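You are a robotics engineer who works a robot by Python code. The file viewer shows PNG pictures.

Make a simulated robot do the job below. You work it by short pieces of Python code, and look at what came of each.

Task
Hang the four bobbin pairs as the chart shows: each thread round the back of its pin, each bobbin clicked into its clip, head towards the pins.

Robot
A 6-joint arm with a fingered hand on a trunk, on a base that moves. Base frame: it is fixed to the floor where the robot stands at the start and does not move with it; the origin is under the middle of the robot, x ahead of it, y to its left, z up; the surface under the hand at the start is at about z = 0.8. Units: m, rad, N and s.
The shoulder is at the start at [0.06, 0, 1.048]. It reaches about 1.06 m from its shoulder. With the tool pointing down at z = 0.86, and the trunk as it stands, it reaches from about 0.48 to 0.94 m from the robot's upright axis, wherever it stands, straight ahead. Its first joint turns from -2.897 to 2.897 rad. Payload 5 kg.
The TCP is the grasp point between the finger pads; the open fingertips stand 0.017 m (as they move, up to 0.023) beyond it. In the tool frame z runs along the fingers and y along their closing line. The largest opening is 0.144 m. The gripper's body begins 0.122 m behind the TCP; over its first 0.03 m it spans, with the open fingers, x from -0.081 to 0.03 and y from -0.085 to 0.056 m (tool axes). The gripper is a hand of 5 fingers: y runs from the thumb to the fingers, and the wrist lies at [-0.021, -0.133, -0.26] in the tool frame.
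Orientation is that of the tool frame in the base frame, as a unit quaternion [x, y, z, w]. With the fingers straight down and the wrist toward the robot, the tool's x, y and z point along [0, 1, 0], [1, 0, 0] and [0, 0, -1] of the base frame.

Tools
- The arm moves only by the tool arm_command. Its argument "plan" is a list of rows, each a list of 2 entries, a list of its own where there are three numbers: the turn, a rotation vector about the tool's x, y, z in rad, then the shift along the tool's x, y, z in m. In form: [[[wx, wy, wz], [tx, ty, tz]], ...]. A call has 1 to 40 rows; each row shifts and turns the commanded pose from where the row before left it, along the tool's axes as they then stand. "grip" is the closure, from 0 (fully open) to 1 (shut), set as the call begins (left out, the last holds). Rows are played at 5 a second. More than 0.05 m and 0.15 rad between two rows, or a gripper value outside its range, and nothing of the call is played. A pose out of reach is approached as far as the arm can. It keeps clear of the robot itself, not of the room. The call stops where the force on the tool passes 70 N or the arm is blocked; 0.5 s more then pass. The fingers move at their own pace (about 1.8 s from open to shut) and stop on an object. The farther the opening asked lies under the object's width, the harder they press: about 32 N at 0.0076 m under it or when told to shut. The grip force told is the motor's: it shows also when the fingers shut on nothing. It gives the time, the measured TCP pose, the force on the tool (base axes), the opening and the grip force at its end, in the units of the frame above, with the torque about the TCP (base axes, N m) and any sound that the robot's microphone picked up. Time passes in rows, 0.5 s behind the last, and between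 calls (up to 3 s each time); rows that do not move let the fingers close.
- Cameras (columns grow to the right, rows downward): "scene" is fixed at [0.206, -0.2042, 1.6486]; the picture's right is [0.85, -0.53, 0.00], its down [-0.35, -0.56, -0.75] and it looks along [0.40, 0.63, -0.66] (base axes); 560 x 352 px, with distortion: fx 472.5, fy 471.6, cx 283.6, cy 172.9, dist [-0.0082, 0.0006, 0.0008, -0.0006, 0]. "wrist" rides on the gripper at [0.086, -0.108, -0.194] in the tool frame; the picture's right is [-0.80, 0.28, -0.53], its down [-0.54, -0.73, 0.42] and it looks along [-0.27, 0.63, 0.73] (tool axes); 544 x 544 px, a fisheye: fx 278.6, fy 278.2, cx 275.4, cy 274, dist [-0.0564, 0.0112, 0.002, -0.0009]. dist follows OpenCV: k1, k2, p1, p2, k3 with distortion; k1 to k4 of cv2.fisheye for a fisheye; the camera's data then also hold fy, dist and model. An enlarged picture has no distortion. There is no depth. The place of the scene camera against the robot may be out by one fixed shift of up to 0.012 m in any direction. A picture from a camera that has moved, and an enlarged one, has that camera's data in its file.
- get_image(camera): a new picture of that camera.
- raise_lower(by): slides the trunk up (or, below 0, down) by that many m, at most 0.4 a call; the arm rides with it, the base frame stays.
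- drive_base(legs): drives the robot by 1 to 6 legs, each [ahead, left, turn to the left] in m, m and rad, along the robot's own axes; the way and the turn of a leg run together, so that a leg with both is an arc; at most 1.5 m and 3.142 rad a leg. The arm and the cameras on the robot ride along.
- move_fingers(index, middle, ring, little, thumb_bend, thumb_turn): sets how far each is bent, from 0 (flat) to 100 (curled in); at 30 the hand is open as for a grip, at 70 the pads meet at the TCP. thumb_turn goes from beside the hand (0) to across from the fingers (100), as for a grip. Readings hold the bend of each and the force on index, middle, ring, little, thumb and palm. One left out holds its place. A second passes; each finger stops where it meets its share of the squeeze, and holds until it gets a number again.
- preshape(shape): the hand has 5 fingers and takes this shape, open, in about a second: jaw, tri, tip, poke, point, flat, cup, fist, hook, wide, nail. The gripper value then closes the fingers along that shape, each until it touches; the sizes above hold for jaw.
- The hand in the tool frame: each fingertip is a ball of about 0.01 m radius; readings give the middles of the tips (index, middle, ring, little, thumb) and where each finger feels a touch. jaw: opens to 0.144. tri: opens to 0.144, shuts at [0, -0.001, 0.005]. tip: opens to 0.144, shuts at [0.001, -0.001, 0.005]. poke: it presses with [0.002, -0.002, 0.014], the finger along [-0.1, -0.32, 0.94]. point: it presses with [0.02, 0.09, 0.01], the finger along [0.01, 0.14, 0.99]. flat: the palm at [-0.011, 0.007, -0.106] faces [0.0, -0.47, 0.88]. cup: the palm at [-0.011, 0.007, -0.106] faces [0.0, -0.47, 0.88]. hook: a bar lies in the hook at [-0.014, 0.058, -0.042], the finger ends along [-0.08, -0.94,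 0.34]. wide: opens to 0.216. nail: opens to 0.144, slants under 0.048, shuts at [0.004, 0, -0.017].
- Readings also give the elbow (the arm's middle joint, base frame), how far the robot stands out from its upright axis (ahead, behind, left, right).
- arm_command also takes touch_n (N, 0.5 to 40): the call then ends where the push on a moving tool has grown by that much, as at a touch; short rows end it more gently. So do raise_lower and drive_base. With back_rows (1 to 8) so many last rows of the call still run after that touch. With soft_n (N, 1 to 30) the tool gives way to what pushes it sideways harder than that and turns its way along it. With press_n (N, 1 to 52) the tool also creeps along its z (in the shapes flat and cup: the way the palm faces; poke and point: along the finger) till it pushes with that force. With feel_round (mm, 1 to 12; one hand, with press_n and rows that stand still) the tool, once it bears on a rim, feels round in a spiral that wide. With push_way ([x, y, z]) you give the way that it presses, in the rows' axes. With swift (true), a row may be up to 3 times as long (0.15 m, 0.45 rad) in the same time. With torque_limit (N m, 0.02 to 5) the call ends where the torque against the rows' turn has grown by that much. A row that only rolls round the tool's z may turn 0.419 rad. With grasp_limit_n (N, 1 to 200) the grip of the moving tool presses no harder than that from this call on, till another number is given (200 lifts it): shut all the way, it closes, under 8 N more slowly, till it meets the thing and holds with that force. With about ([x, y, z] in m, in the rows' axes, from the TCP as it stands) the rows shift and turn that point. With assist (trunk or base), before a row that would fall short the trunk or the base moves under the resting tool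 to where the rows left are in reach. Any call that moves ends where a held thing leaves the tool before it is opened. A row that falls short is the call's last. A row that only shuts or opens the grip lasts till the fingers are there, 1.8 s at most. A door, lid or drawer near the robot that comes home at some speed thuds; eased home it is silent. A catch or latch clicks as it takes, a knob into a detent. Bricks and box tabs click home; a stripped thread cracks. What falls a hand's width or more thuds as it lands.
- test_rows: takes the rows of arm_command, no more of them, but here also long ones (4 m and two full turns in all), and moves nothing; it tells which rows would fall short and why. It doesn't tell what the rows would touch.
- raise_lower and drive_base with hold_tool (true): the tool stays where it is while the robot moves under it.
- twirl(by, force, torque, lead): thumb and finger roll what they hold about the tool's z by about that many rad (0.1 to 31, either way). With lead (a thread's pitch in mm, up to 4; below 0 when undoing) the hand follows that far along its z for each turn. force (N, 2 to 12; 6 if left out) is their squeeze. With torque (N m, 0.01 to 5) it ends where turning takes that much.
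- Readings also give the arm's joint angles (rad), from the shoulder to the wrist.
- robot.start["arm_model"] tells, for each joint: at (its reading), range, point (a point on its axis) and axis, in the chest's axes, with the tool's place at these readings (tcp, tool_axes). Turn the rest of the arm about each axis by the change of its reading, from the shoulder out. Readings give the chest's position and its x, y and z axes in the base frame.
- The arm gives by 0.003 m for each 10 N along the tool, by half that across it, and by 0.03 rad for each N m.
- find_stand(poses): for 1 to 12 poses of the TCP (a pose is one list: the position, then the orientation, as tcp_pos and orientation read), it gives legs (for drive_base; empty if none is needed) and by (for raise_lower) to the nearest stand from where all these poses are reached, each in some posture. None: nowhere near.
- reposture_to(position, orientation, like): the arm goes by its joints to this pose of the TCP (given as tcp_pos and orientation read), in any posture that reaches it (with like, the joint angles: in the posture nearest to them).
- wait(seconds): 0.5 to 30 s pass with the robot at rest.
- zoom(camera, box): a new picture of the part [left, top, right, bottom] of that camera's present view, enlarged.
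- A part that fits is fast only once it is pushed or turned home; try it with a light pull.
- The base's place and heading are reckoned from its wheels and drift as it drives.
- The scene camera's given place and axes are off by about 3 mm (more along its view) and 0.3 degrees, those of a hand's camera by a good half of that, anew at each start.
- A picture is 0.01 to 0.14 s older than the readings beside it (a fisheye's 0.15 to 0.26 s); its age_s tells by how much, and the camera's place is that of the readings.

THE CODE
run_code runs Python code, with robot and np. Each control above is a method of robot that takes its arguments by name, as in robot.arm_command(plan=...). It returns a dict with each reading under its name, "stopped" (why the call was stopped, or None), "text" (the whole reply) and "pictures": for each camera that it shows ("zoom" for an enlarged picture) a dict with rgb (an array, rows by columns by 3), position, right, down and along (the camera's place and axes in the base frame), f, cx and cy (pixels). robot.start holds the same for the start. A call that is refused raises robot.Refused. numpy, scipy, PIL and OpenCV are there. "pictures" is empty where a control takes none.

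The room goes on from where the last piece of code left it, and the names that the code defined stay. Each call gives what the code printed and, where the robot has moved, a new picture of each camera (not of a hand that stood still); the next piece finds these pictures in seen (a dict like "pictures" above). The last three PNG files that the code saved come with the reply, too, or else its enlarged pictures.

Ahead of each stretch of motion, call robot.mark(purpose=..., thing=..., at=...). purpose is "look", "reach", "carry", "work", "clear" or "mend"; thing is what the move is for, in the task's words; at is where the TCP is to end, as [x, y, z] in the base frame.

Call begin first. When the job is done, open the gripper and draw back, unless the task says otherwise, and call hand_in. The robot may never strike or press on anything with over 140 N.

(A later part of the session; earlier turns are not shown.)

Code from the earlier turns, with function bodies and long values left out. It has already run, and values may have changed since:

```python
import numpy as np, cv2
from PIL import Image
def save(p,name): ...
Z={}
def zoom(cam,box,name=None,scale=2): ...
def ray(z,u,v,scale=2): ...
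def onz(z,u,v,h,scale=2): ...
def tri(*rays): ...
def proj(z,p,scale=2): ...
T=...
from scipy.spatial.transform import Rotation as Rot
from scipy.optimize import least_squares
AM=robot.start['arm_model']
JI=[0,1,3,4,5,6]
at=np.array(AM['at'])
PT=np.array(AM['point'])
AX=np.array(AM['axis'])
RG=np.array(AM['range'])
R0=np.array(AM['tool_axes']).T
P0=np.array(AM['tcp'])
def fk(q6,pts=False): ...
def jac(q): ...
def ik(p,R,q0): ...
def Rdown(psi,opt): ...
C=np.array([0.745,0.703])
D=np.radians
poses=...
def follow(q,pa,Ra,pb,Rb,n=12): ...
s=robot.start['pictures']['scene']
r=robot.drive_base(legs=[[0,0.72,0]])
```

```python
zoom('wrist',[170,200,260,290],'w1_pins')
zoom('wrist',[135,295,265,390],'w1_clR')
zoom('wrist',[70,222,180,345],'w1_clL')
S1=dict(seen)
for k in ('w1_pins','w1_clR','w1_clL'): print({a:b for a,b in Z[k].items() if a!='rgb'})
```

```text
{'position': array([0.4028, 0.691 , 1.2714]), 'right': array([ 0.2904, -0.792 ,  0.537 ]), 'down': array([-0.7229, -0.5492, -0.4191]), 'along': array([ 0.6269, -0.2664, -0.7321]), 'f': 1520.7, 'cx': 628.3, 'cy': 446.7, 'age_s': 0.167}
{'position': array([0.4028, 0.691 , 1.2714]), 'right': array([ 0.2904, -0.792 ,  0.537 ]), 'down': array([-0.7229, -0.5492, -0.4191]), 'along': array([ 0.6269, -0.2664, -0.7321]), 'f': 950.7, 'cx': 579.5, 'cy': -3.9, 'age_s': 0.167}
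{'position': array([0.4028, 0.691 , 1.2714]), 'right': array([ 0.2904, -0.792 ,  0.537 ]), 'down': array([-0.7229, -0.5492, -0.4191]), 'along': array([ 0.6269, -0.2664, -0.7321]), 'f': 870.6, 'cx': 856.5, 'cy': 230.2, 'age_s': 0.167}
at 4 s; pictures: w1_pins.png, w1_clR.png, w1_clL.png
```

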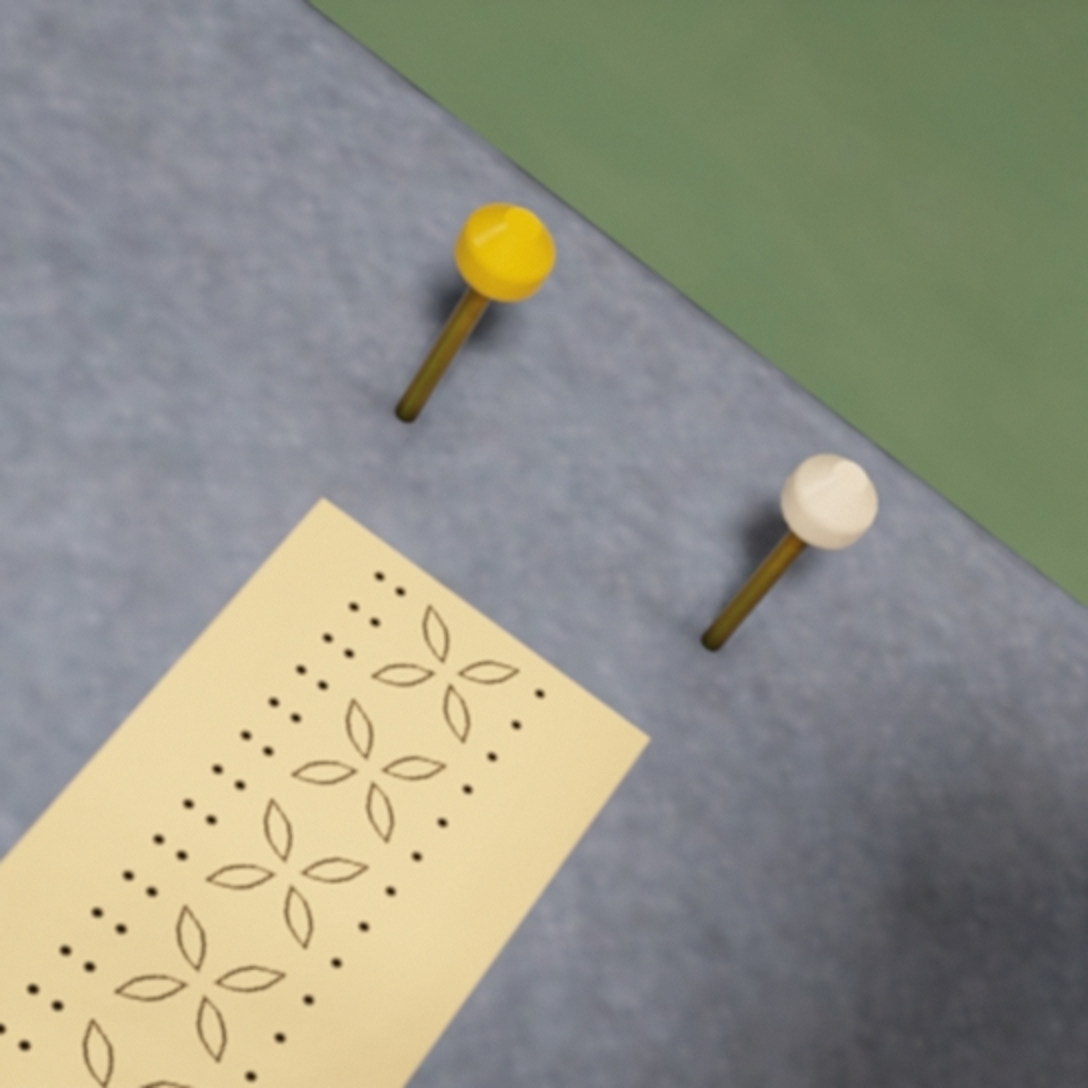

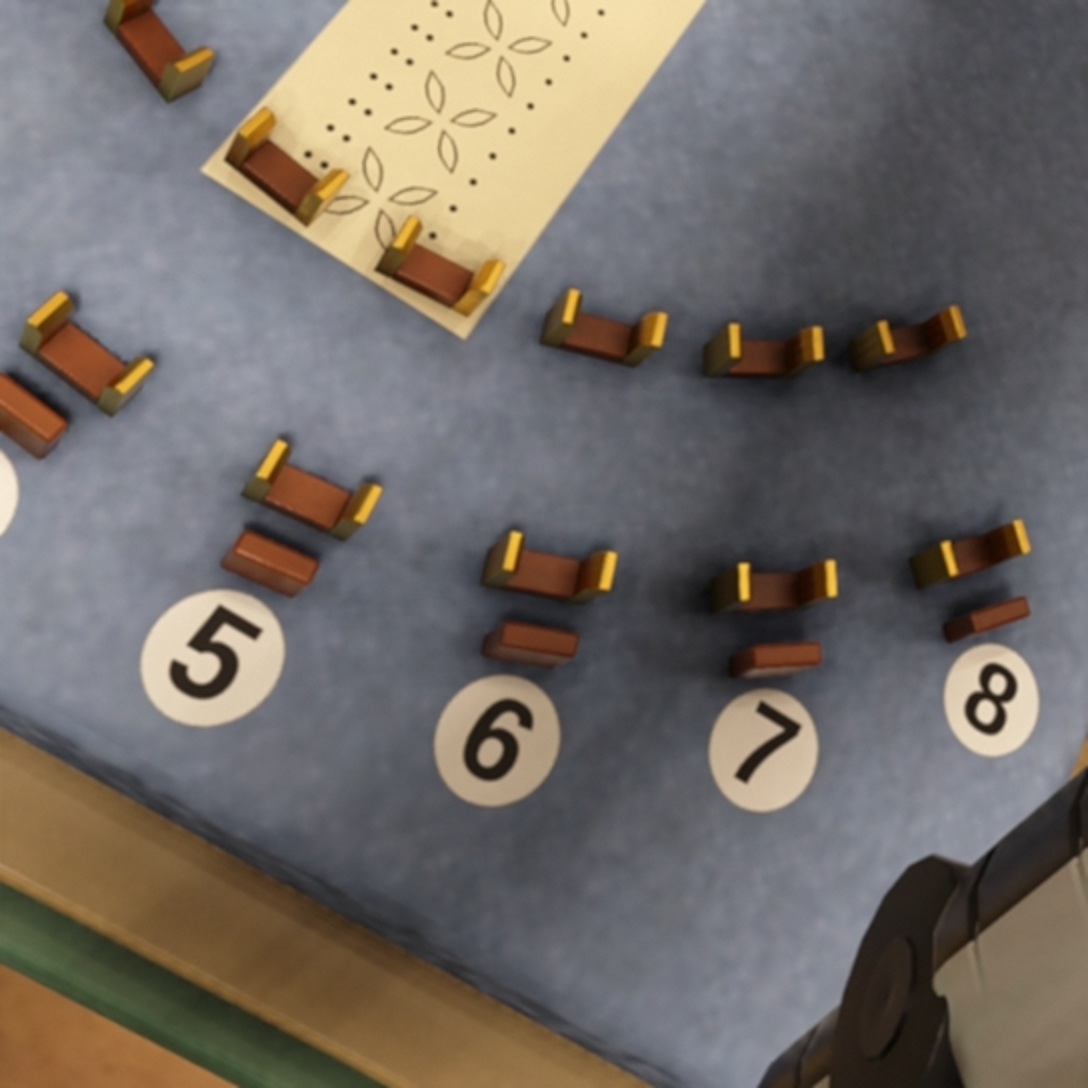

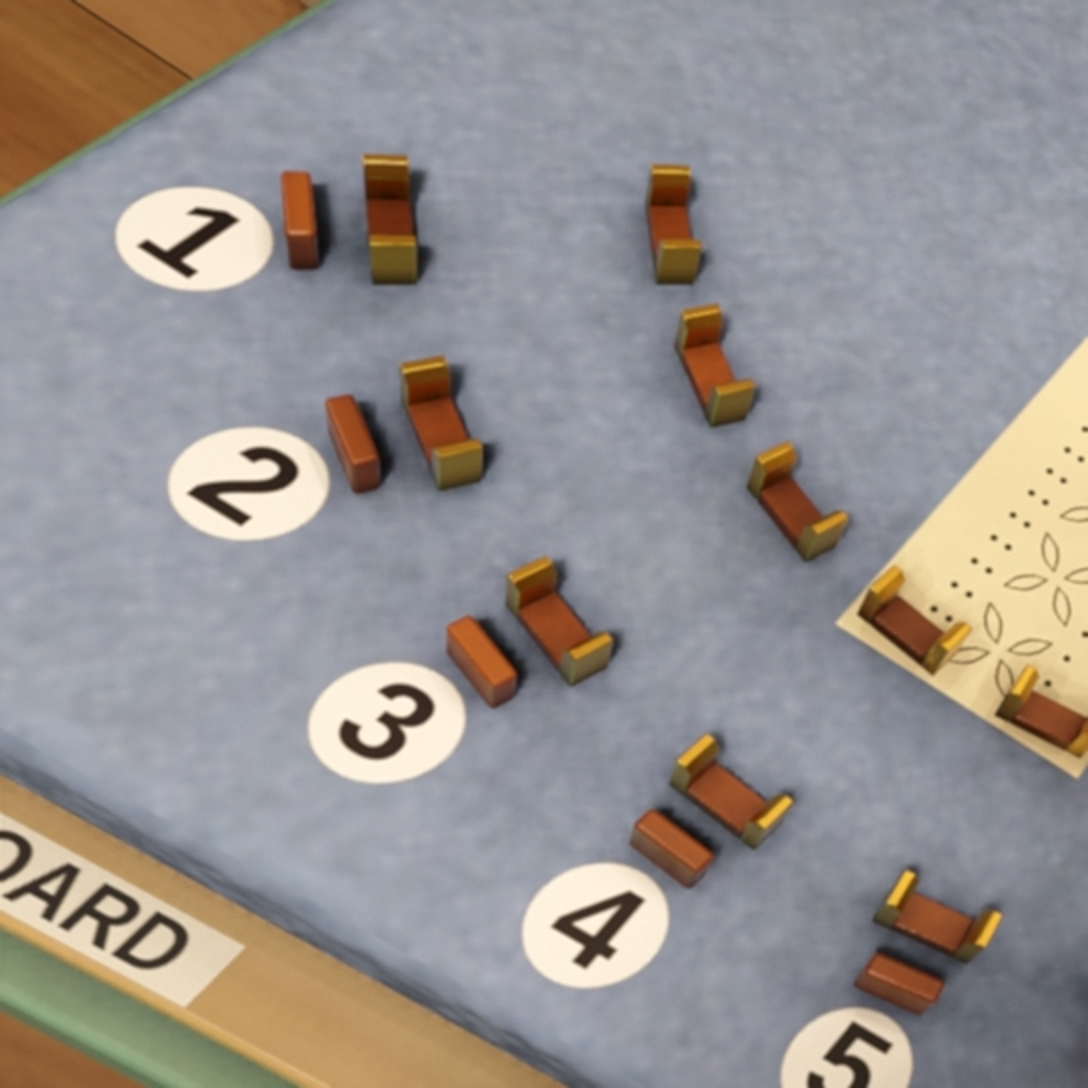

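```python
zoom('wrist',[255,385,365,480],'w1_tray')
zoom('scene',[230,275,330,345],'bobC')
zoom('scene',[130,30,270,140],'hand')
```

```text
at 4 s; pictures: w1_tray.png, bobC.png, hand.png
```

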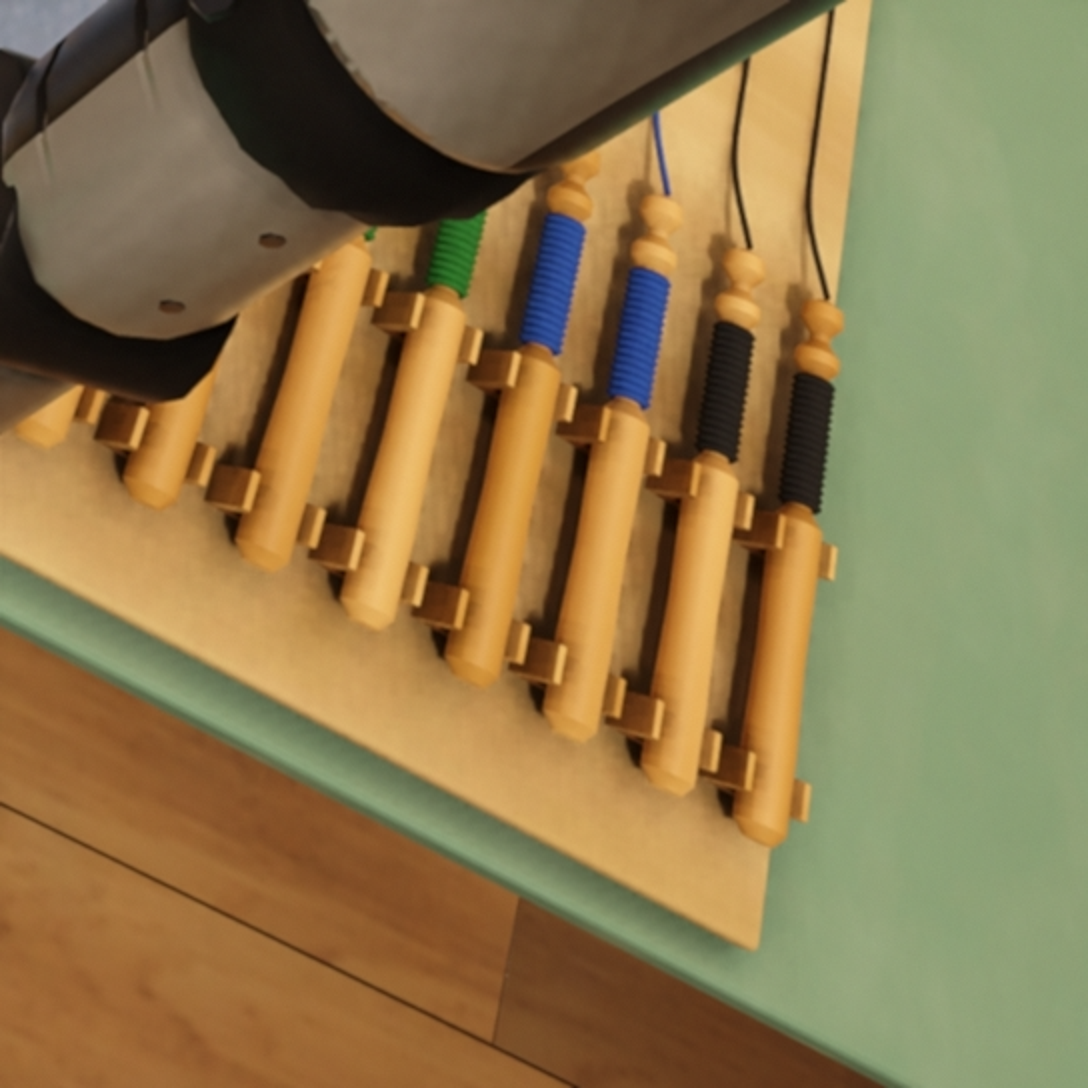

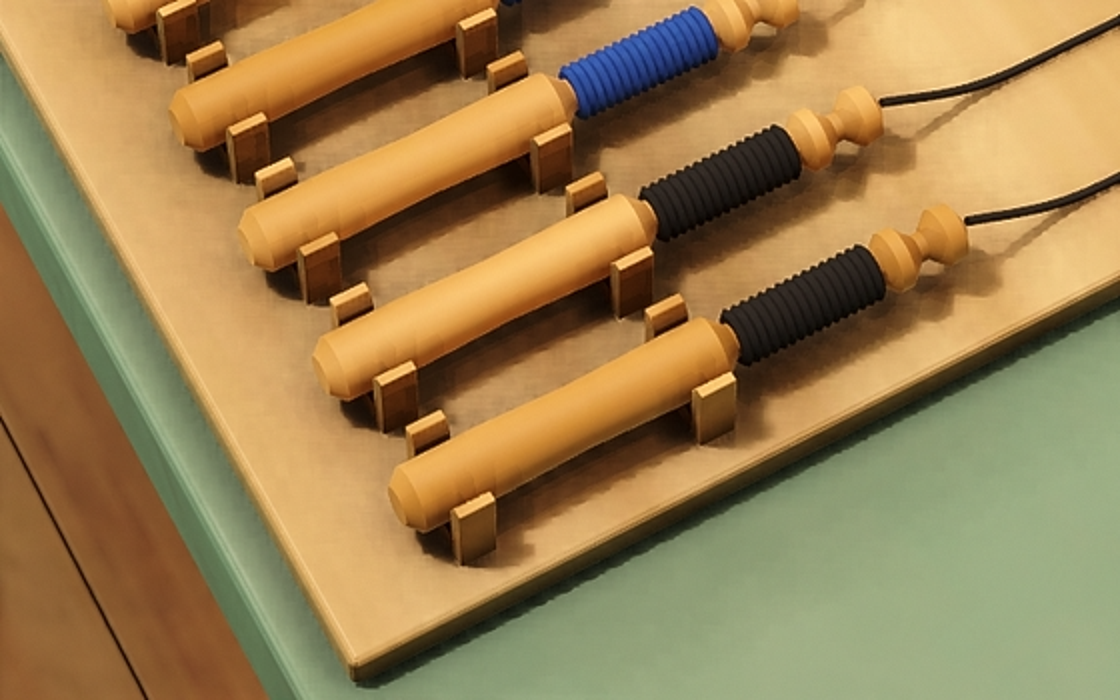

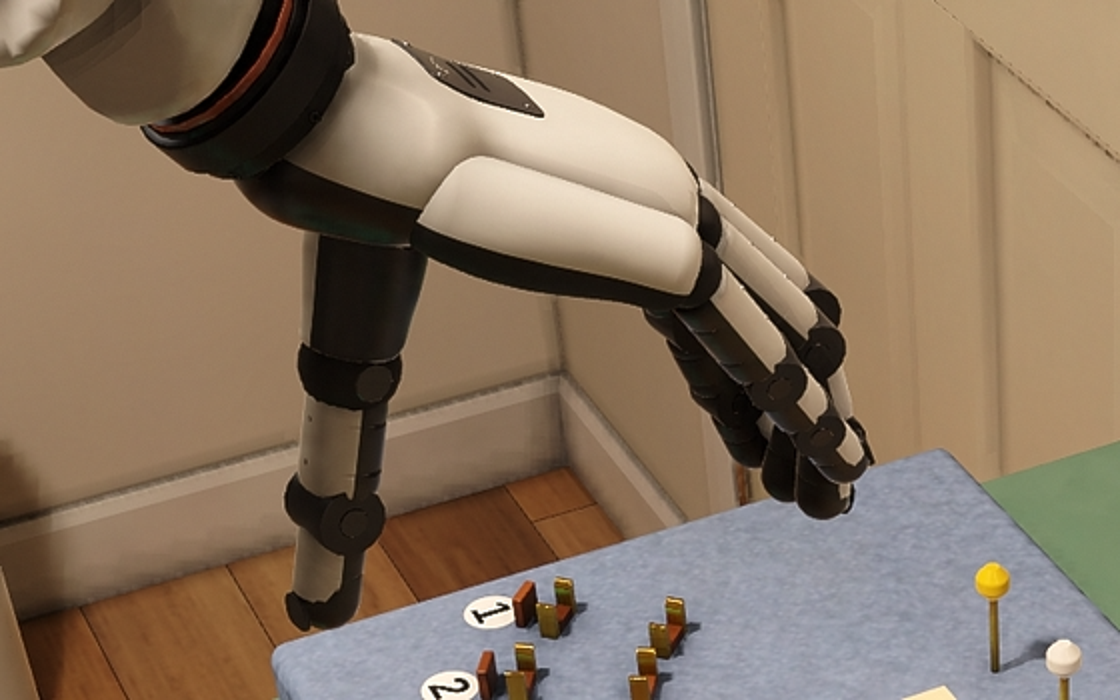

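```python
T=[('L1',('clipsL',352,157),('w1_clL',194,238)),
('L2',('clipsL',282,290),('w1_clL',248,483)),
('L3',('clipsL',257,434),('w1_clL',386.5,722)),
('L4',('clipsL',288,582),('w1_clL',595.5,925)),
('L5',('clipsR',192,261),('w1_clR',213,657)),
('L6',('clipsR',346,396),('w1_clR',497,740)),
('L7',('clipsR',555,506),('w1_clR',763.5,750)),
('L8',('clipsR',809,580),('w1_clR',991.5,699)),
('ybase',('pins',485,354),('w1_pins',407,413)),
('wbase',('pins',612,498),('w1_pins',712,642)),
('yhead',('pins',480,191),('w1_pins',505,252)),
('whead',('pins',611,332),('w1_pins',829,501)),
('cardBL',('pins',392,381),('w1_pins',323,497)),
('cardBR',('pins',520,531),('w1_pins',651,739)),
('cardFL',('clipsL',595,469),('w1_clR',201,170)),
('cardFR',('clipsL',706,624),('w1_clR',465,339)),
('blue2tip',('bobB',816,146),('w1_tray',667,196)),
('black1tip',('bobC',880,102),('w1_tray',749,249)),
('black2tip',('bobC',966,221),('w1_tray',826,300)),
('boardFR',('bobC',355,666),('w1_tray',757,948)),
]
for n,a,b in T:
    print(n,*tri(ray(Z[a[0]],*a[1:]),ray(Z[b[0]],*b[1:])))
```

```text
L1 [0.5656 0.8685 0.859 ] [0.0044212317269508574, 0.004421231726950883]
L2 [0.5287 0.8282 0.8563] [0.004164061853715024, 0.0041640618537148065]
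L3 [0.5014 0.7794 0.8548] [0.004145604730904883, 0.004145604730904789]
L4 [0.4859 0.7251 0.8538] [0.003918037242809132, 0.003918037242809165]
L5 [0.4828 0.6681 0.8533] [0.0037568290830554485, 0.003756829083055462]
L6 [0.4926 0.6119 0.8531] [0.0033514074463484385, 0.0033514074463484845]
L7 [0.5148 0.559  0.8531] [0.003113642301188208, 0.0031136423011882026]
L8 [0.5486 0.5125 0.8531] [0.0028308723505754635, 0.002830872350575217]
ybase [0.7346 0.7119 0.8573] [0.002450474673158229, 0.002450474673158234]
wbase [0.7318 0.6496 0.8563] [0.0023812644036550175, 0.0023812644036546476]
yhead [0.7342 0.7121 0.9047] [0.002137486774165689, 0.002137486774165803]
whead [0.7316 0.6499 0.9037] [0.0019988674098287795, 0.0019988674098287635]
cardBL [0.7105 0.7146 0.8572] [0.002459097816956926, 0.002459097816957051]
cardBR [0.7072 0.6501 0.8566] [0.002366650777514774, 0.00236665077751464]
cardFL [0.5639 0.7236 0.8556] [0.003524403457551547, 0.00352440345755153]
cardFR [0.561  0.6592 0.8546] [0.0031025473923979013, 0.003102547392397765]
blue2tip [0.5685 0.2885 0.8258] [0.0018968764331570005, 0.0018968764331569153]
black1tip [0.5666 0.255  0.8258] [0.0019335549906657778, 0.001933554990665637]
black2tip [0.5649 0.2221 0.8254] [0.0017017256594368982, 0.0017017256594368865]
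boardFR [0.4157 0.2115 0.8095] [0.00250551984520439, 0.002505519845204478]
at 4 s; pictures: none, as the robot has not moved
```

```python
from scipy.spatial.transform import Slerp
from scipy.interpolate import CubicSpline, PchipInterpolator
last=r
def pose(r=None):
    r=r or last
    return np.array(r['tcp_pos']),Rot.from_quat(r['orientation']).as_matrix()
def Rd(psi): return Rdown(psi,2)
def rows_from(Ps,Rs,p0,R0_):
    rows=[];p,R=p0,R0_
    for P,Q in zip(Ps,Rs):
        rows.append([[float(x) for x in Rot.from_matrix(R.T@Q).as_rotvec()],[float(x) for x in R.T@(P-p)]]); p,R=P,Q
    return rows
def path(wps,step=0.035,astep=0.11,ease=True,start=None):
    """smooth path through waypoints [(p,R)...] from the present pose"""
    p0,R0_=start or pose()
    P=[p0]+[np.array(w[0],float) for w in wps]; Rr=[R0_]+[w[1] for w in wps]
    seg=[max(np.linalg.norm(P[i+1]-P[i])/step,Rot.from_matrix(Rr[i].T@Rr[i+1]).magnitude()/astep,1e-3) for i in range(len(wps))]
    t=np.r_[0,np.cumsum(seg)]
    f=PchipInterpolator(t,np.array(P),axis=0); sl=Slerp(t,Rot.from_matrix(np.array(Rr)))
    n=int(np.ceil(t[-1]))
    if ease and n>=3:
        w=np.r_[0.5,np.ones(n-1),0.6,0.25]
    else: w=np.ones(max(n,1))
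    ts=np.clip(np.cumsum(w)/w.sum()*t[-1],0,t[-1])
    return rows_from(f(ts),sl(ts).as_matrix(),p0,R0_)
def brief(r):
    p,R=pose(r)
    print('t',r['time_s'],'stop',r['stopped'],'tcp',p,'psi %.2f'%np.degrees(np.arctan2(R[1,0],R[0,0])),'z',R[:,2],'F',r['force'],'T',r['ft_torque'],'w',r['grip_width'],'gf',r['grasp_force'])
    print('   ff',r['finger forces'],'tips',r['fingertips'][0],r['fingertips'][4],'q',r['joint angles'])
    known=('time_s','tcp_pos','orientation','force','ft_torque','grip_width','grasp_force','shape','bend','finger forces','fingertips','joint angles','elbow','trunk','robot x','stands out','chest')
    for l in r['text'].split('\n'):
        if not l.startswith(known): print('   >>',l)
def go(rows,**kw):
    global last
    last=robot.arm_command(plan=rows,**kw); brief(last); return last
robot.mark(purpose='reach',thing='green bobbin',at=[0.485,0.39,0.93])
last=robot.preshape(shape='tip'); print(last['text'])
rows=path([([0.485,0.39,0.93],Rd(D(-3)))])
print(len(rows)); print(robot.test_rows(plan=rows)['text'])
go(rows,grip=0.86); print(last['fingertips'],last['bend'])
```

```text
time_s: 4.7
tcp_pos: [0.5125, 0.6026, 1.0791]
orientation: [0.705, 0.709, -0.001, 0.0]
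force: [-0.3, -0.6, -0.1]
ft_torque: [0.01, -0.03, 0.02]
grip_width: 0.1399
grasp_force: 0.0
shape: tip
bend: [32.0, 90.0, 94.0, 93.0, 31.0, 97.0]
finger forces: [0.1, 0.1, 0.0, 0.0, 0.0, 0.1]
fingertips: [[0.0005, 0.076, 0.0046], [-0.0139, -0.0049, -0.0603], [-0.0373, -0.0103, -0.0761], [-0.0524, -0.0123, -0.0799], [0.0005, -0.083, 0.0028]]
joint angles: [0.415, -0.284, 0.0, 2.096, 0.126, 0.883, -0.834]
elbow: [0.0047, 0.7445, 1.3992]
trunk travel left (down, up): [-0.457, 0.133]
robot x, y, heading: [0.0026, 0.7163, 0.007]
stands out: [0.6, 0.319, 0.319, 0.319]
chest position: [0.0013, 0.7189, 1.0468]
chest axes: [[1.0, 0.0079, -0.0003], [-0.0079, 1.0, -0.0002], [0.0003, 0.0002, 1.0]]
17
every row is in reach
fingertips at the last pose, as now bent (base frame): [[0.481, 0.315, 0.925], [0.472, 0.397, 0.99], [0.449, 0.403, 1.005], [0.434, 0.407, 1.009], [0.489, 0.474, 0.926]]
t 9.2 stop None tcp [0.4853 0.3891 0.9284] psi -3.09 z [ 0. -0. -1.] F [0.6, -1.1, -1.1] T [-0.01, -0.01, 0.0] w 0.0192 gf 0.1
   ff [0.1, 0.0, 0.0, 0.0, 0.1, 0.0] tips [0.0003, 0.0205, 0.0056] [-0.0006, -0.0219, 0.0032] q [0.452, 0.155, 0.0, 2.019, -1.084, 1.021, 1.415]
   >> joints allow a turn about the tool's z of: [2.967, -0.698]
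[[0.0003, 0.0205, 0.0056], [-0.0115, -0.0043, -0.0674], [-0.0357, -0.0096, -0.078], [-0.0518, -0.0111, -0.0881], [-0.0006, -0.0219, 0.0032]] [64.0, 93.0, 95.0, 96.0, 64.0, 100.0]
at 9 s; pictures: scene, wrist
```

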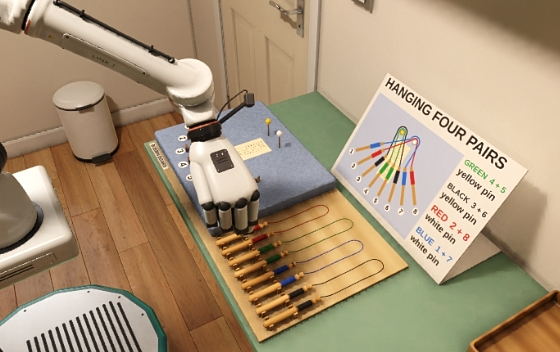

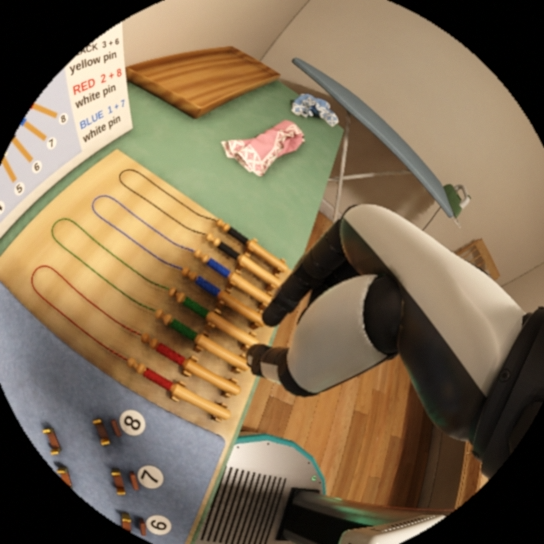

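```python
S2=dict(seen)
zoom('wrist',[120,310,255,425],'w2_a')
zoom('wrist',[165,212,295,340],'w2_b')
zoom('wrist',[225,280,315,390],'w2_f')
for k in ('w2_a',): print({a:b for a,b in Z[k].items() if a!='rgb'})
```

```text
{'position': array([0.5778, 0.4921, 1.1232]), 'right': array([-0.81  , -0.2414,  0.5344]), 'down': array([-0.5029,  0.7548, -0.4211]), 'along': array([-0.3018, -0.6099, -0.7329]), 'f': 812.9, 'cx': 604.0, 'cy': -75.3, 'age_s': 0.174}
at 9 s; pictures: w2_a.png, w2_b.png, w2_f.png
```

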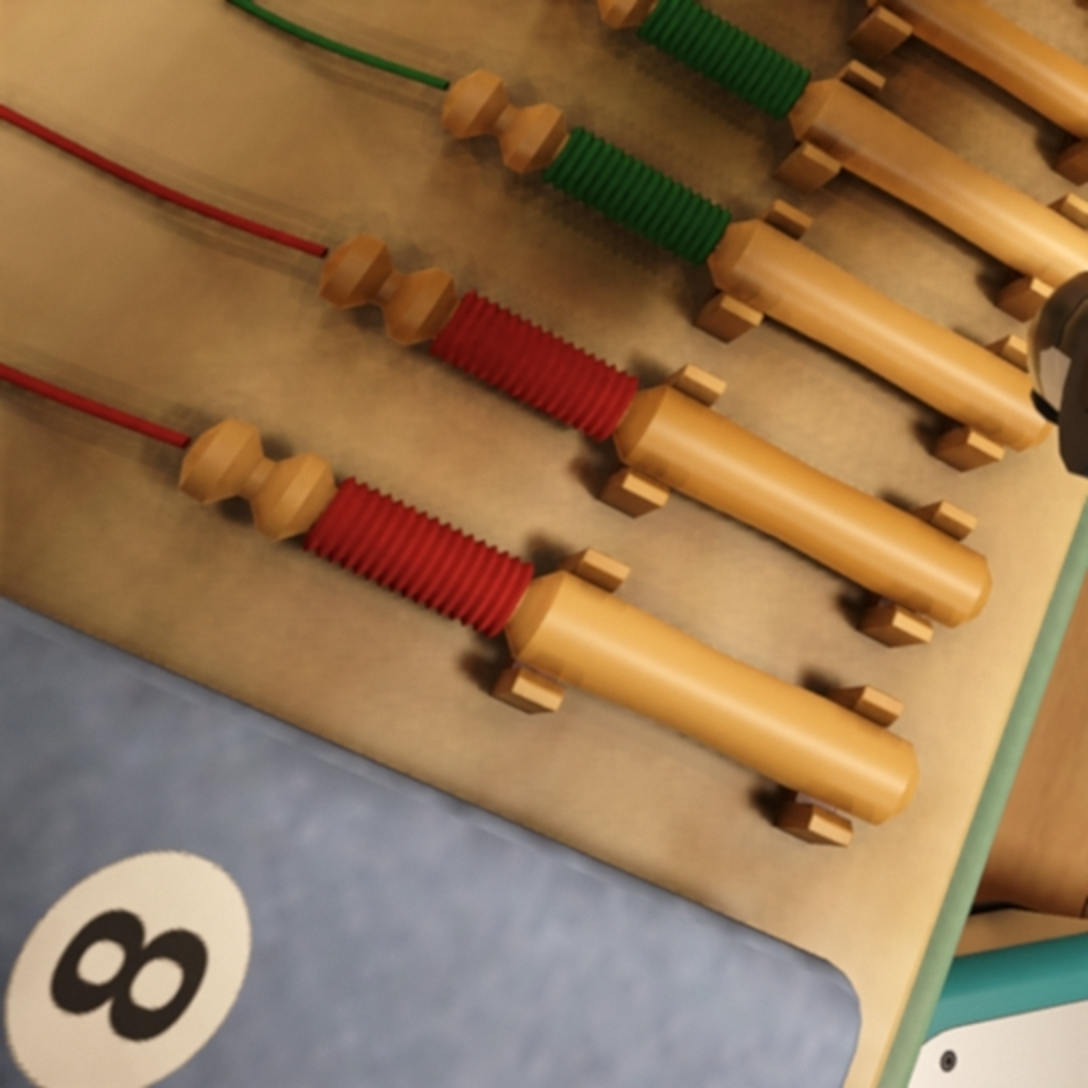

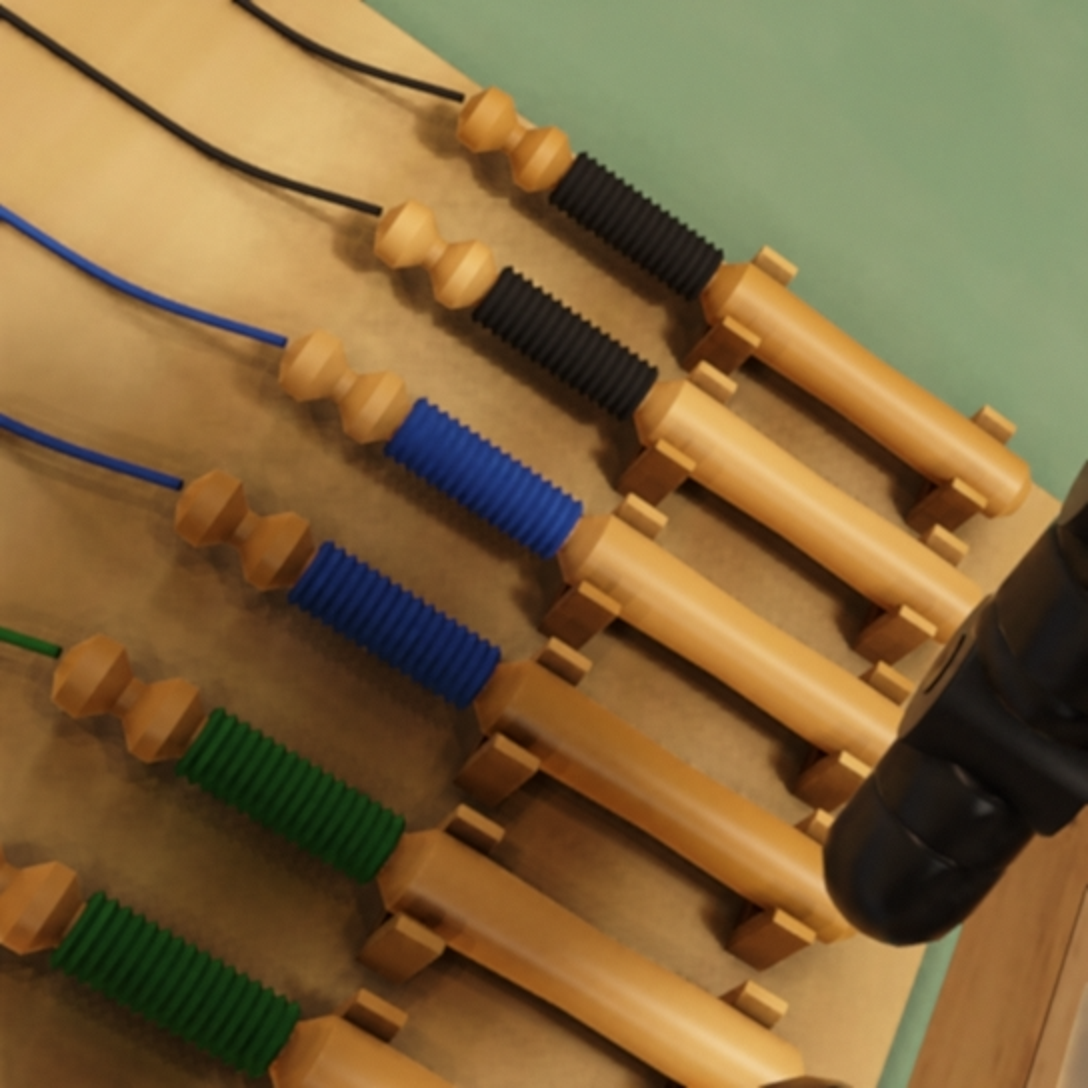

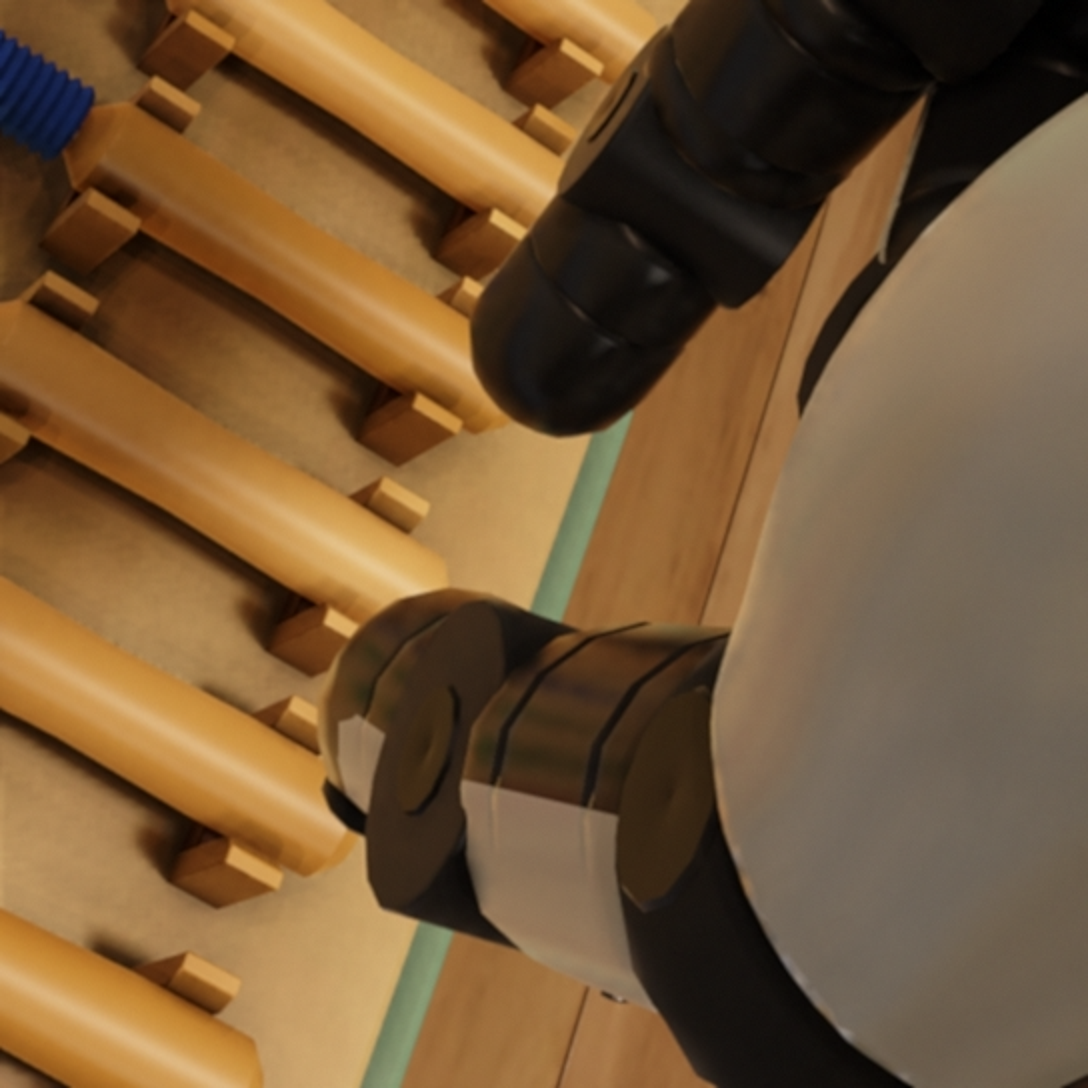

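```python
zoom('wrist',[35,400,175,540],'w2_c')
zoom('wrist',[20,145,220,365],'w2_t')
zoom('scene',[190,170,285,260],'s2_h')
```

```text
at 9 s; pictures: w2_c.png, w2_t.png, s2_h.png
```

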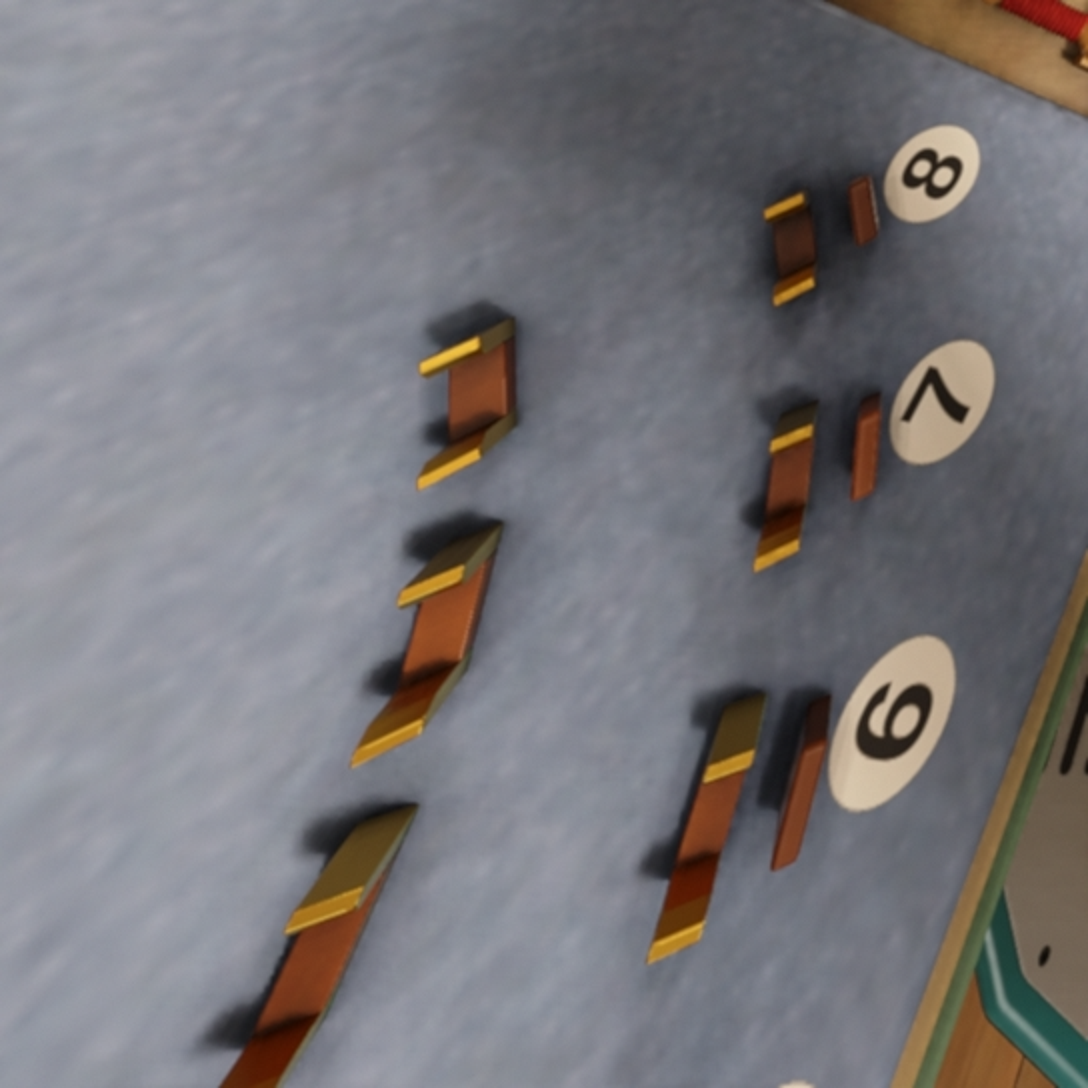

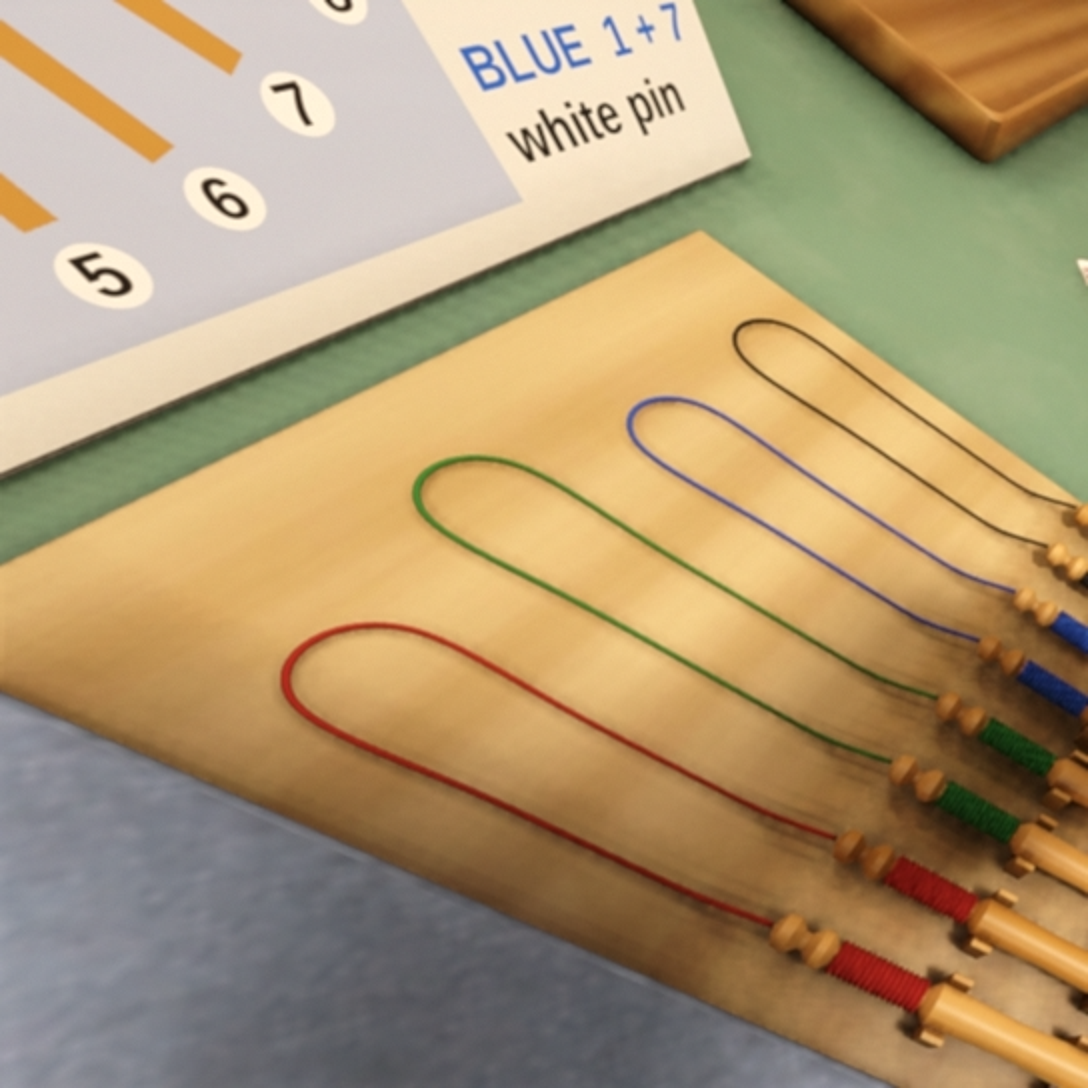

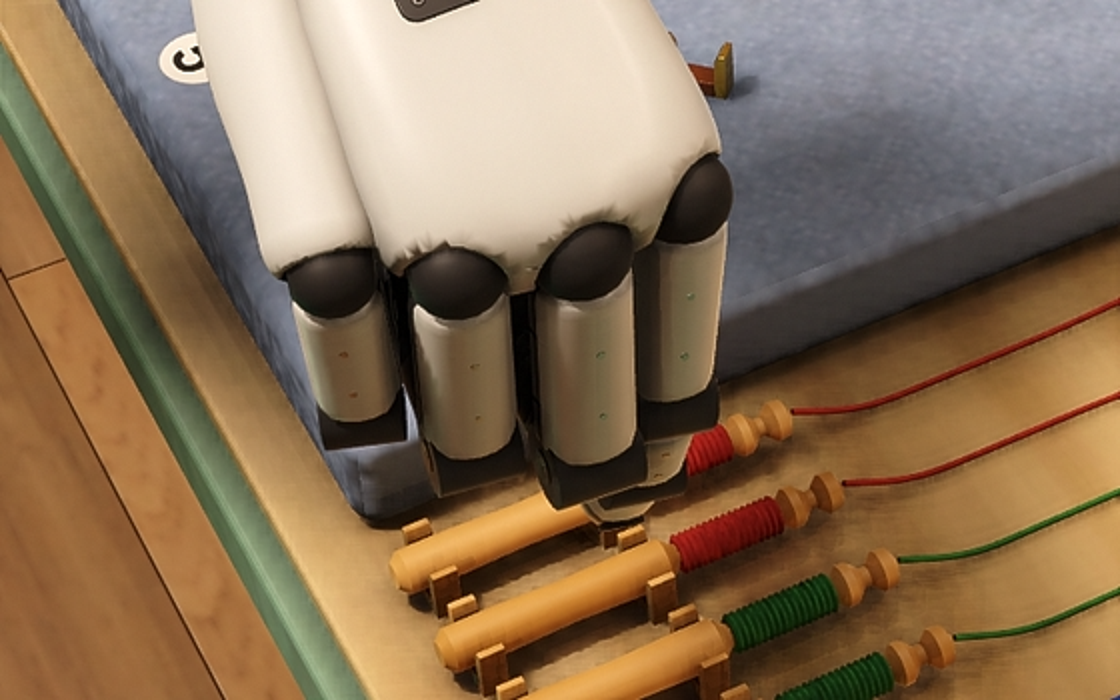

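```python
from scipy import ndimage as ndi
def big(z,scale=2):
    im=Image.fromarray(z['rgb']); return np.array(im.resize((im.width*scale,im.height*scale),Image.BICUBIC))
def label_center(k,u,v,h=0.85):
    z=Z[k]; im=big(z).astype(float); g=im[...,0]
    c=onz(z,u,v,h)
    # radial edge search on the plane
    pts=[]
    for a in np.linspace(0,2*np.pi,90,endpoint=False):
        rr=np.linspace(0.009,0.016,141); P=c+np.outer(rr,[np.cos(a),np.sin(a),0]); uv=proj(z,P)
        if (uv<1).any() or (uv[:,0]>g.shape[1]-2).any() or (uv[:,1]>g.shape[0]-2).any(): continue
        s=ndi.map_coordinates(g,[uv[:,1],uv[:,0]],order=1); d=ndi.gaussian_filter1d(s,3,order=1); i=np.argmin(d); pts.append(P[i,:2])
    pts=np.array(pts)
    f=least_squares(lambda x:np.linalg.norm(pts-x[:2],axis=1)-x[2],[c[0],c[1],0.012],loss='cauchy',f_scale=1e-4)
    return proj(z,np.array([f.x[0],f.x[1],h])),f.x[2]
OBS=[]  # (point, zoomname, u, v)
for n,k,u,v in [(1,'clipsL',352,157),(2,'clipsL',282,290),(3,'clipsL',257,434),(4,'clipsL',288,582),(5,'clipsR',192,261),(6,'clipsR',346,396),(7,'clipsR',555,506),(8,'clipsR',809,580),
   (1,'w1_clL',194,238),(2,'w1_clL',248,483),(3,'w1_clL',386.5,722),(4,'w1_clL',595.5,925),(5,'w1_clR',213,657),(6,'w1_clR',497,740),(7,'w1_clR',763.5,750),(8,'w1_clR',991.5,699),
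   (8,'w2_c',932,173),(7,'w2_c',942,402),(6,'w2_c',892,723),(8,'w2_a',128,975)]:
    uv,rad=label_center(k,u,v); print(n,k,uv,'%.5f'%rad); OBS.append(('L%d'%n,k,*uv))
OBS+=[('t_red1','w2_a',186,441),('t_red2','w2_a',324,252),('t_green1','w2_a',445,86),('t_green2','w2_b',57,652),('t_blue1','w2_b',179,484),('t_blue2','w2_b',283,342),('t_black1','w2_b',378,211),('t_black2','w2_b',460,97),
('t_red1','bobA',677,92),('t_red2','bobA',754,200),('t_green1','bobA',837,315),('t_green2','bobA',921,431),('t_blue1','bobB',734,29),('t_blue2','bobB',818,146),('t_black1','bobB',908,272),('t_black2','bobB',1000,399),
('t_blue2','w1_tray',667,194),('t_black1','w1_tray',749,247),('t_black2','w1_tray',826,298),
('Pybase','pins',485,354),('Pybase','w1_pins',407,413),('Pwbase','pins',612,498),('Pwbase','w1_pins',712,642),
('hy','pins',480,191),('hy','w1_pins',505,252),('hw','pins',611,332),('hw','w1_pins',829,501),
('PcBL','pins',392,381),('PcBL','w1_pins',323,497),('PcBR','pins',520,531),('PcBR','w1_pins',651,739),
('PcFL','clipsL',595,469),('PcFL','w1_clR',201,170),('PcFR','clipsL',706,624),('PcFR','w1_clR',465,339),
('bFR','bobC',355,666),('bFR','w1_tray',757,948),('bBR','threads',995,485),('bBR','w2_t',700,230)]
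def camR(z): return np.stack([z['right'],z['down'],z['along']],1)
def view_of(k): return k.split('_')[0] if k[0]=='w' and k[1].isdigit() else 'scene'
def corrected(z,dx):
    Rc=camR(z); U,_,V=np.linalg.svd(Rc); Rc=U@V
    R2=Rc@Rot.from_rotvec(dx[3:6]).as_matrix(); o=dict(z); o['position']=z['position']+Rc@dx[:3]; o['right'],o['down'],o['along']=R2.T; return o
def run_ba(OBS,extra=None,verbose=True,vs={'w1':(0.002,0.002)}):
    names=sorted({o[0] for o in OBS}); views=sorted({view_of(o[1]) for o in OBS}-{'scene'})
    X0=[]
    for n in names:
        rs=[ray(Z[o[1]],o[2],o[3]) for o in OBS if o[0]==n]
        X0.append(tri(*rs)[0] if len(rs)>1 else rs[0][0]+rs[0][1]*(0.85-rs[0][0][2])/rs[0][1][2])
    nv=len(views)
    def un(x): return x[:6],x[6:12],x[12:12+6*nv].reshape(nv,6),x[12+6*nv:14+6*nv],x[14+6*nv:].reshape(-1,3)
    def res(x):
        sc,wm,vv,hh,X=un(x); out=[]; cams={}
        for n,k,u,v in OBS:
            if k not in cams:
                w=view_of(k); cams[k]=corrected(Z[k],sc if w=='scene' else wm+vv[views.index(w)])
            p=X[names.index(n)]; z=cams[k]; dist=(p-z['position'])@z['along']
            out+=list((proj(z,p)-[u,v])*dist/(2*z['f'])/0.0003)
        out+=list(sc[:3]/0.01)+list(sc[3:]/0.008)+list(wm[:3]/0.0015)+list(wm[3:]/0.003)
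        for w,d in zip(views,vv):
            a,b=vs.get(w,(0.0004,0.001)); out+=list(d[:3]/a)+list(d[3:]/b)
        for n,p in zip(names,X):
            if n[0] in 'LP': out.append((p[2]-hh[0])/0.0003)
            if n[0]=='t': out.append((p[2]-hh[1])/0.0003)
        if extra: out+=list(extra(wm))
        return np.array(out)
    f=least_squares(res,np.r_[np.zeros(12+6*nv),0.85,0.825,np.ravel(X0)],x_scale=0.001,loss='soft_l1',f_scale=2)
    sc,wm,vv,hh,X=un(f.x); cov=np.linalg.inv(f.jac.T@f.jac); sd=np.sqrt(np.diag(cov))
    if verbose:
        print('cost',f.cost,'n',len(f.fun),'max',np.abs(f.fun).max()); print('scene',sc,'\nmount',wm,sd[6:12]); print(dict(zip(views,vv))); print('heights',hh,sd[12+6*nv:14+6*nv])
        for n,p,s in zip(names,X,un(sd)[4]): print(n,p,s)
    return sc,wm,dict(zip(views,vv)),hh,dict(zip(names,X))
SC,WM,VV,HH,XP=run_ba(OBS)
# fingertip check in the wrist picture
p,R=pose()
for i in (0,4):
    w=p+R@np.array(last['fingertips'][i]); print(proj(Z['w2_f'],w),proj(corrected(Z['w2_f'],WM),w),'px per 10mm',0.01*2*Z['w2_f']['f']/np.linalg.norm(w-Z['w2_f']['position']))
```

```text
1 clipsL [356.3737 157.0291] 0.01261
2 clipsL [283.1845 290.1254] 0.01265
3 clipsL [257.9858 434.0545] 0.01265
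4 clipsL [287.8751 581.6064] 0.01266
5 clipsR [192.1975 260.4057] 0.01266
6 clipsR [345.3385 395.986 ] 0.01264
7 clipsR [554.7872 505.5563] 0.01265
8 clipsR [808.1784 579.6354] 0.01265
1 w1_clL [195.4348 237.8692] 0.01260
2 w1_clL [249.8678 482.5902] 0.01260
3 w1_clL [388.0641 721.4714] 0.01259
4 w1_clL [596.4618 924.0274] 0.01259
5 w1_clR [213.514  656.4154] 0.01258
6 w1_clR [497.7484 739.1165] 0.01258
7 w1_clR [763.954  748.9295] 0.01260
8 w1_clR [991.5906 698.8603] 0.01262
8 w2_c [933.0945 171.8191] 0.01254
7 w2_c [943.6293 399.343 ] 0.01251
6 w2_c [894.4188 718.5928] 0.01249
8 w2_a [131.6718 971.8657] 0.01251
cost 11.36070366560119 n 164 max 2.3185256737194444
scene [ 0.0018  0.0059 -0.004   0.0008  0.0077  0.006 ] 
mount [ 0.0006  0.      0.0004 -0.0021 -0.0005 -0.0039] [0.0014 0.0012 0.0014 0.0022 0.0023 0.0028]
{'w1': array([ 0.0003, -0.0006,  0.0008, -0.0024,  0.0013,  0.0046]), 'w2': array([ 0.    ,  0.    , -0.    ,  0.0003, -0.0004, -0.0014])}
heights [0.8459 0.8201] [0.0027 0.0028]
L1 [0.5762 0.8722 0.8459] [0.0019 0.003  0.0027]
L2 [0.537  0.8295 0.8459] [0.0017 0.0027 0.0027]
L3 [0.5083 0.779  0.8459] [0.0015 0.0023 0.0027]
L4 [0.4919 0.7235 0.8459] [0.0014 0.002  0.0027]
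L5 [0.4883 0.6656 0.8459] [0.0013 0.0017 0.0027]
L6 [0.4978 0.6085 0.8459] [0.0013 0.0014 0.0027]
L7 [0.5199 0.5546 0.846 ] [0.0012 0.0012 0.0027]
L8 [0.5536 0.507  0.846 ] [0.0013 0.0012 0.0027]
PcBL [0.7216 0.7131 0.8459] [0.0023 0.0021 0.0027]
PcBR [0.7172 0.6469 0.8461] [0.0022 0.0018 0.0027]
PcFL [0.5715 0.7224 0.8459] [0.0016 0.002  0.0027]
PcFR [0.5677 0.6564 0.8459] [0.0015 0.0017 0.0027]
Pwbase [0.7421 0.6463 0.846 ] [0.0023 0.0018 0.0027]
Pybase [0.7462 0.7103 0.8459] [0.0024 0.0021 0.0027]
bBR [0.7839 0.1815 0.8049] [0.0027 0.0028 0.0029]
bFR [0.4166 0.2045 0.8054] [0.0016 0.0024 0.0029]
hw [0.7423 0.6466 0.8939] [0.0023 0.0018 0.0025]
hy [0.7462 0.7106 0.8938] [0.0024 0.0021 0.0025]
t_black1 [0.5699 0.2468 0.8201] [0.0016 0.0022 0.0028]
t_black2 [0.5678 0.2138 0.8201] [0.0016 0.0024 0.0028]
t_blue1 [0.5741 0.3135 0.8201] [0.0015 0.0018 0.0028]
t_blue2 [0.572  0.2807 0.8201] [0.0015 0.002  0.0028]
t_green1 [0.5783 0.3806 0.82  ] [0.0015 0.0015 0.0028]
t_green2 [0.5762 0.3476 0.8201] [0.0015 0.0016 0.0028]
t_red1 [0.5825 0.4474 0.8201] [0.0014 0.0013 0.0028]
t_red2 [0.5804 0.4144 0.82  ] [0.0014 0.0014 0.0028]
[580.9717 328.9204] [574.4733 323.5395] px per 10mm 99.27739222607545
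[464.8928 719.5932] [455.9122 714.0907] px per 10mm 107.94714490026163
at 9 s; pictures: none, as the robot has not moved
```

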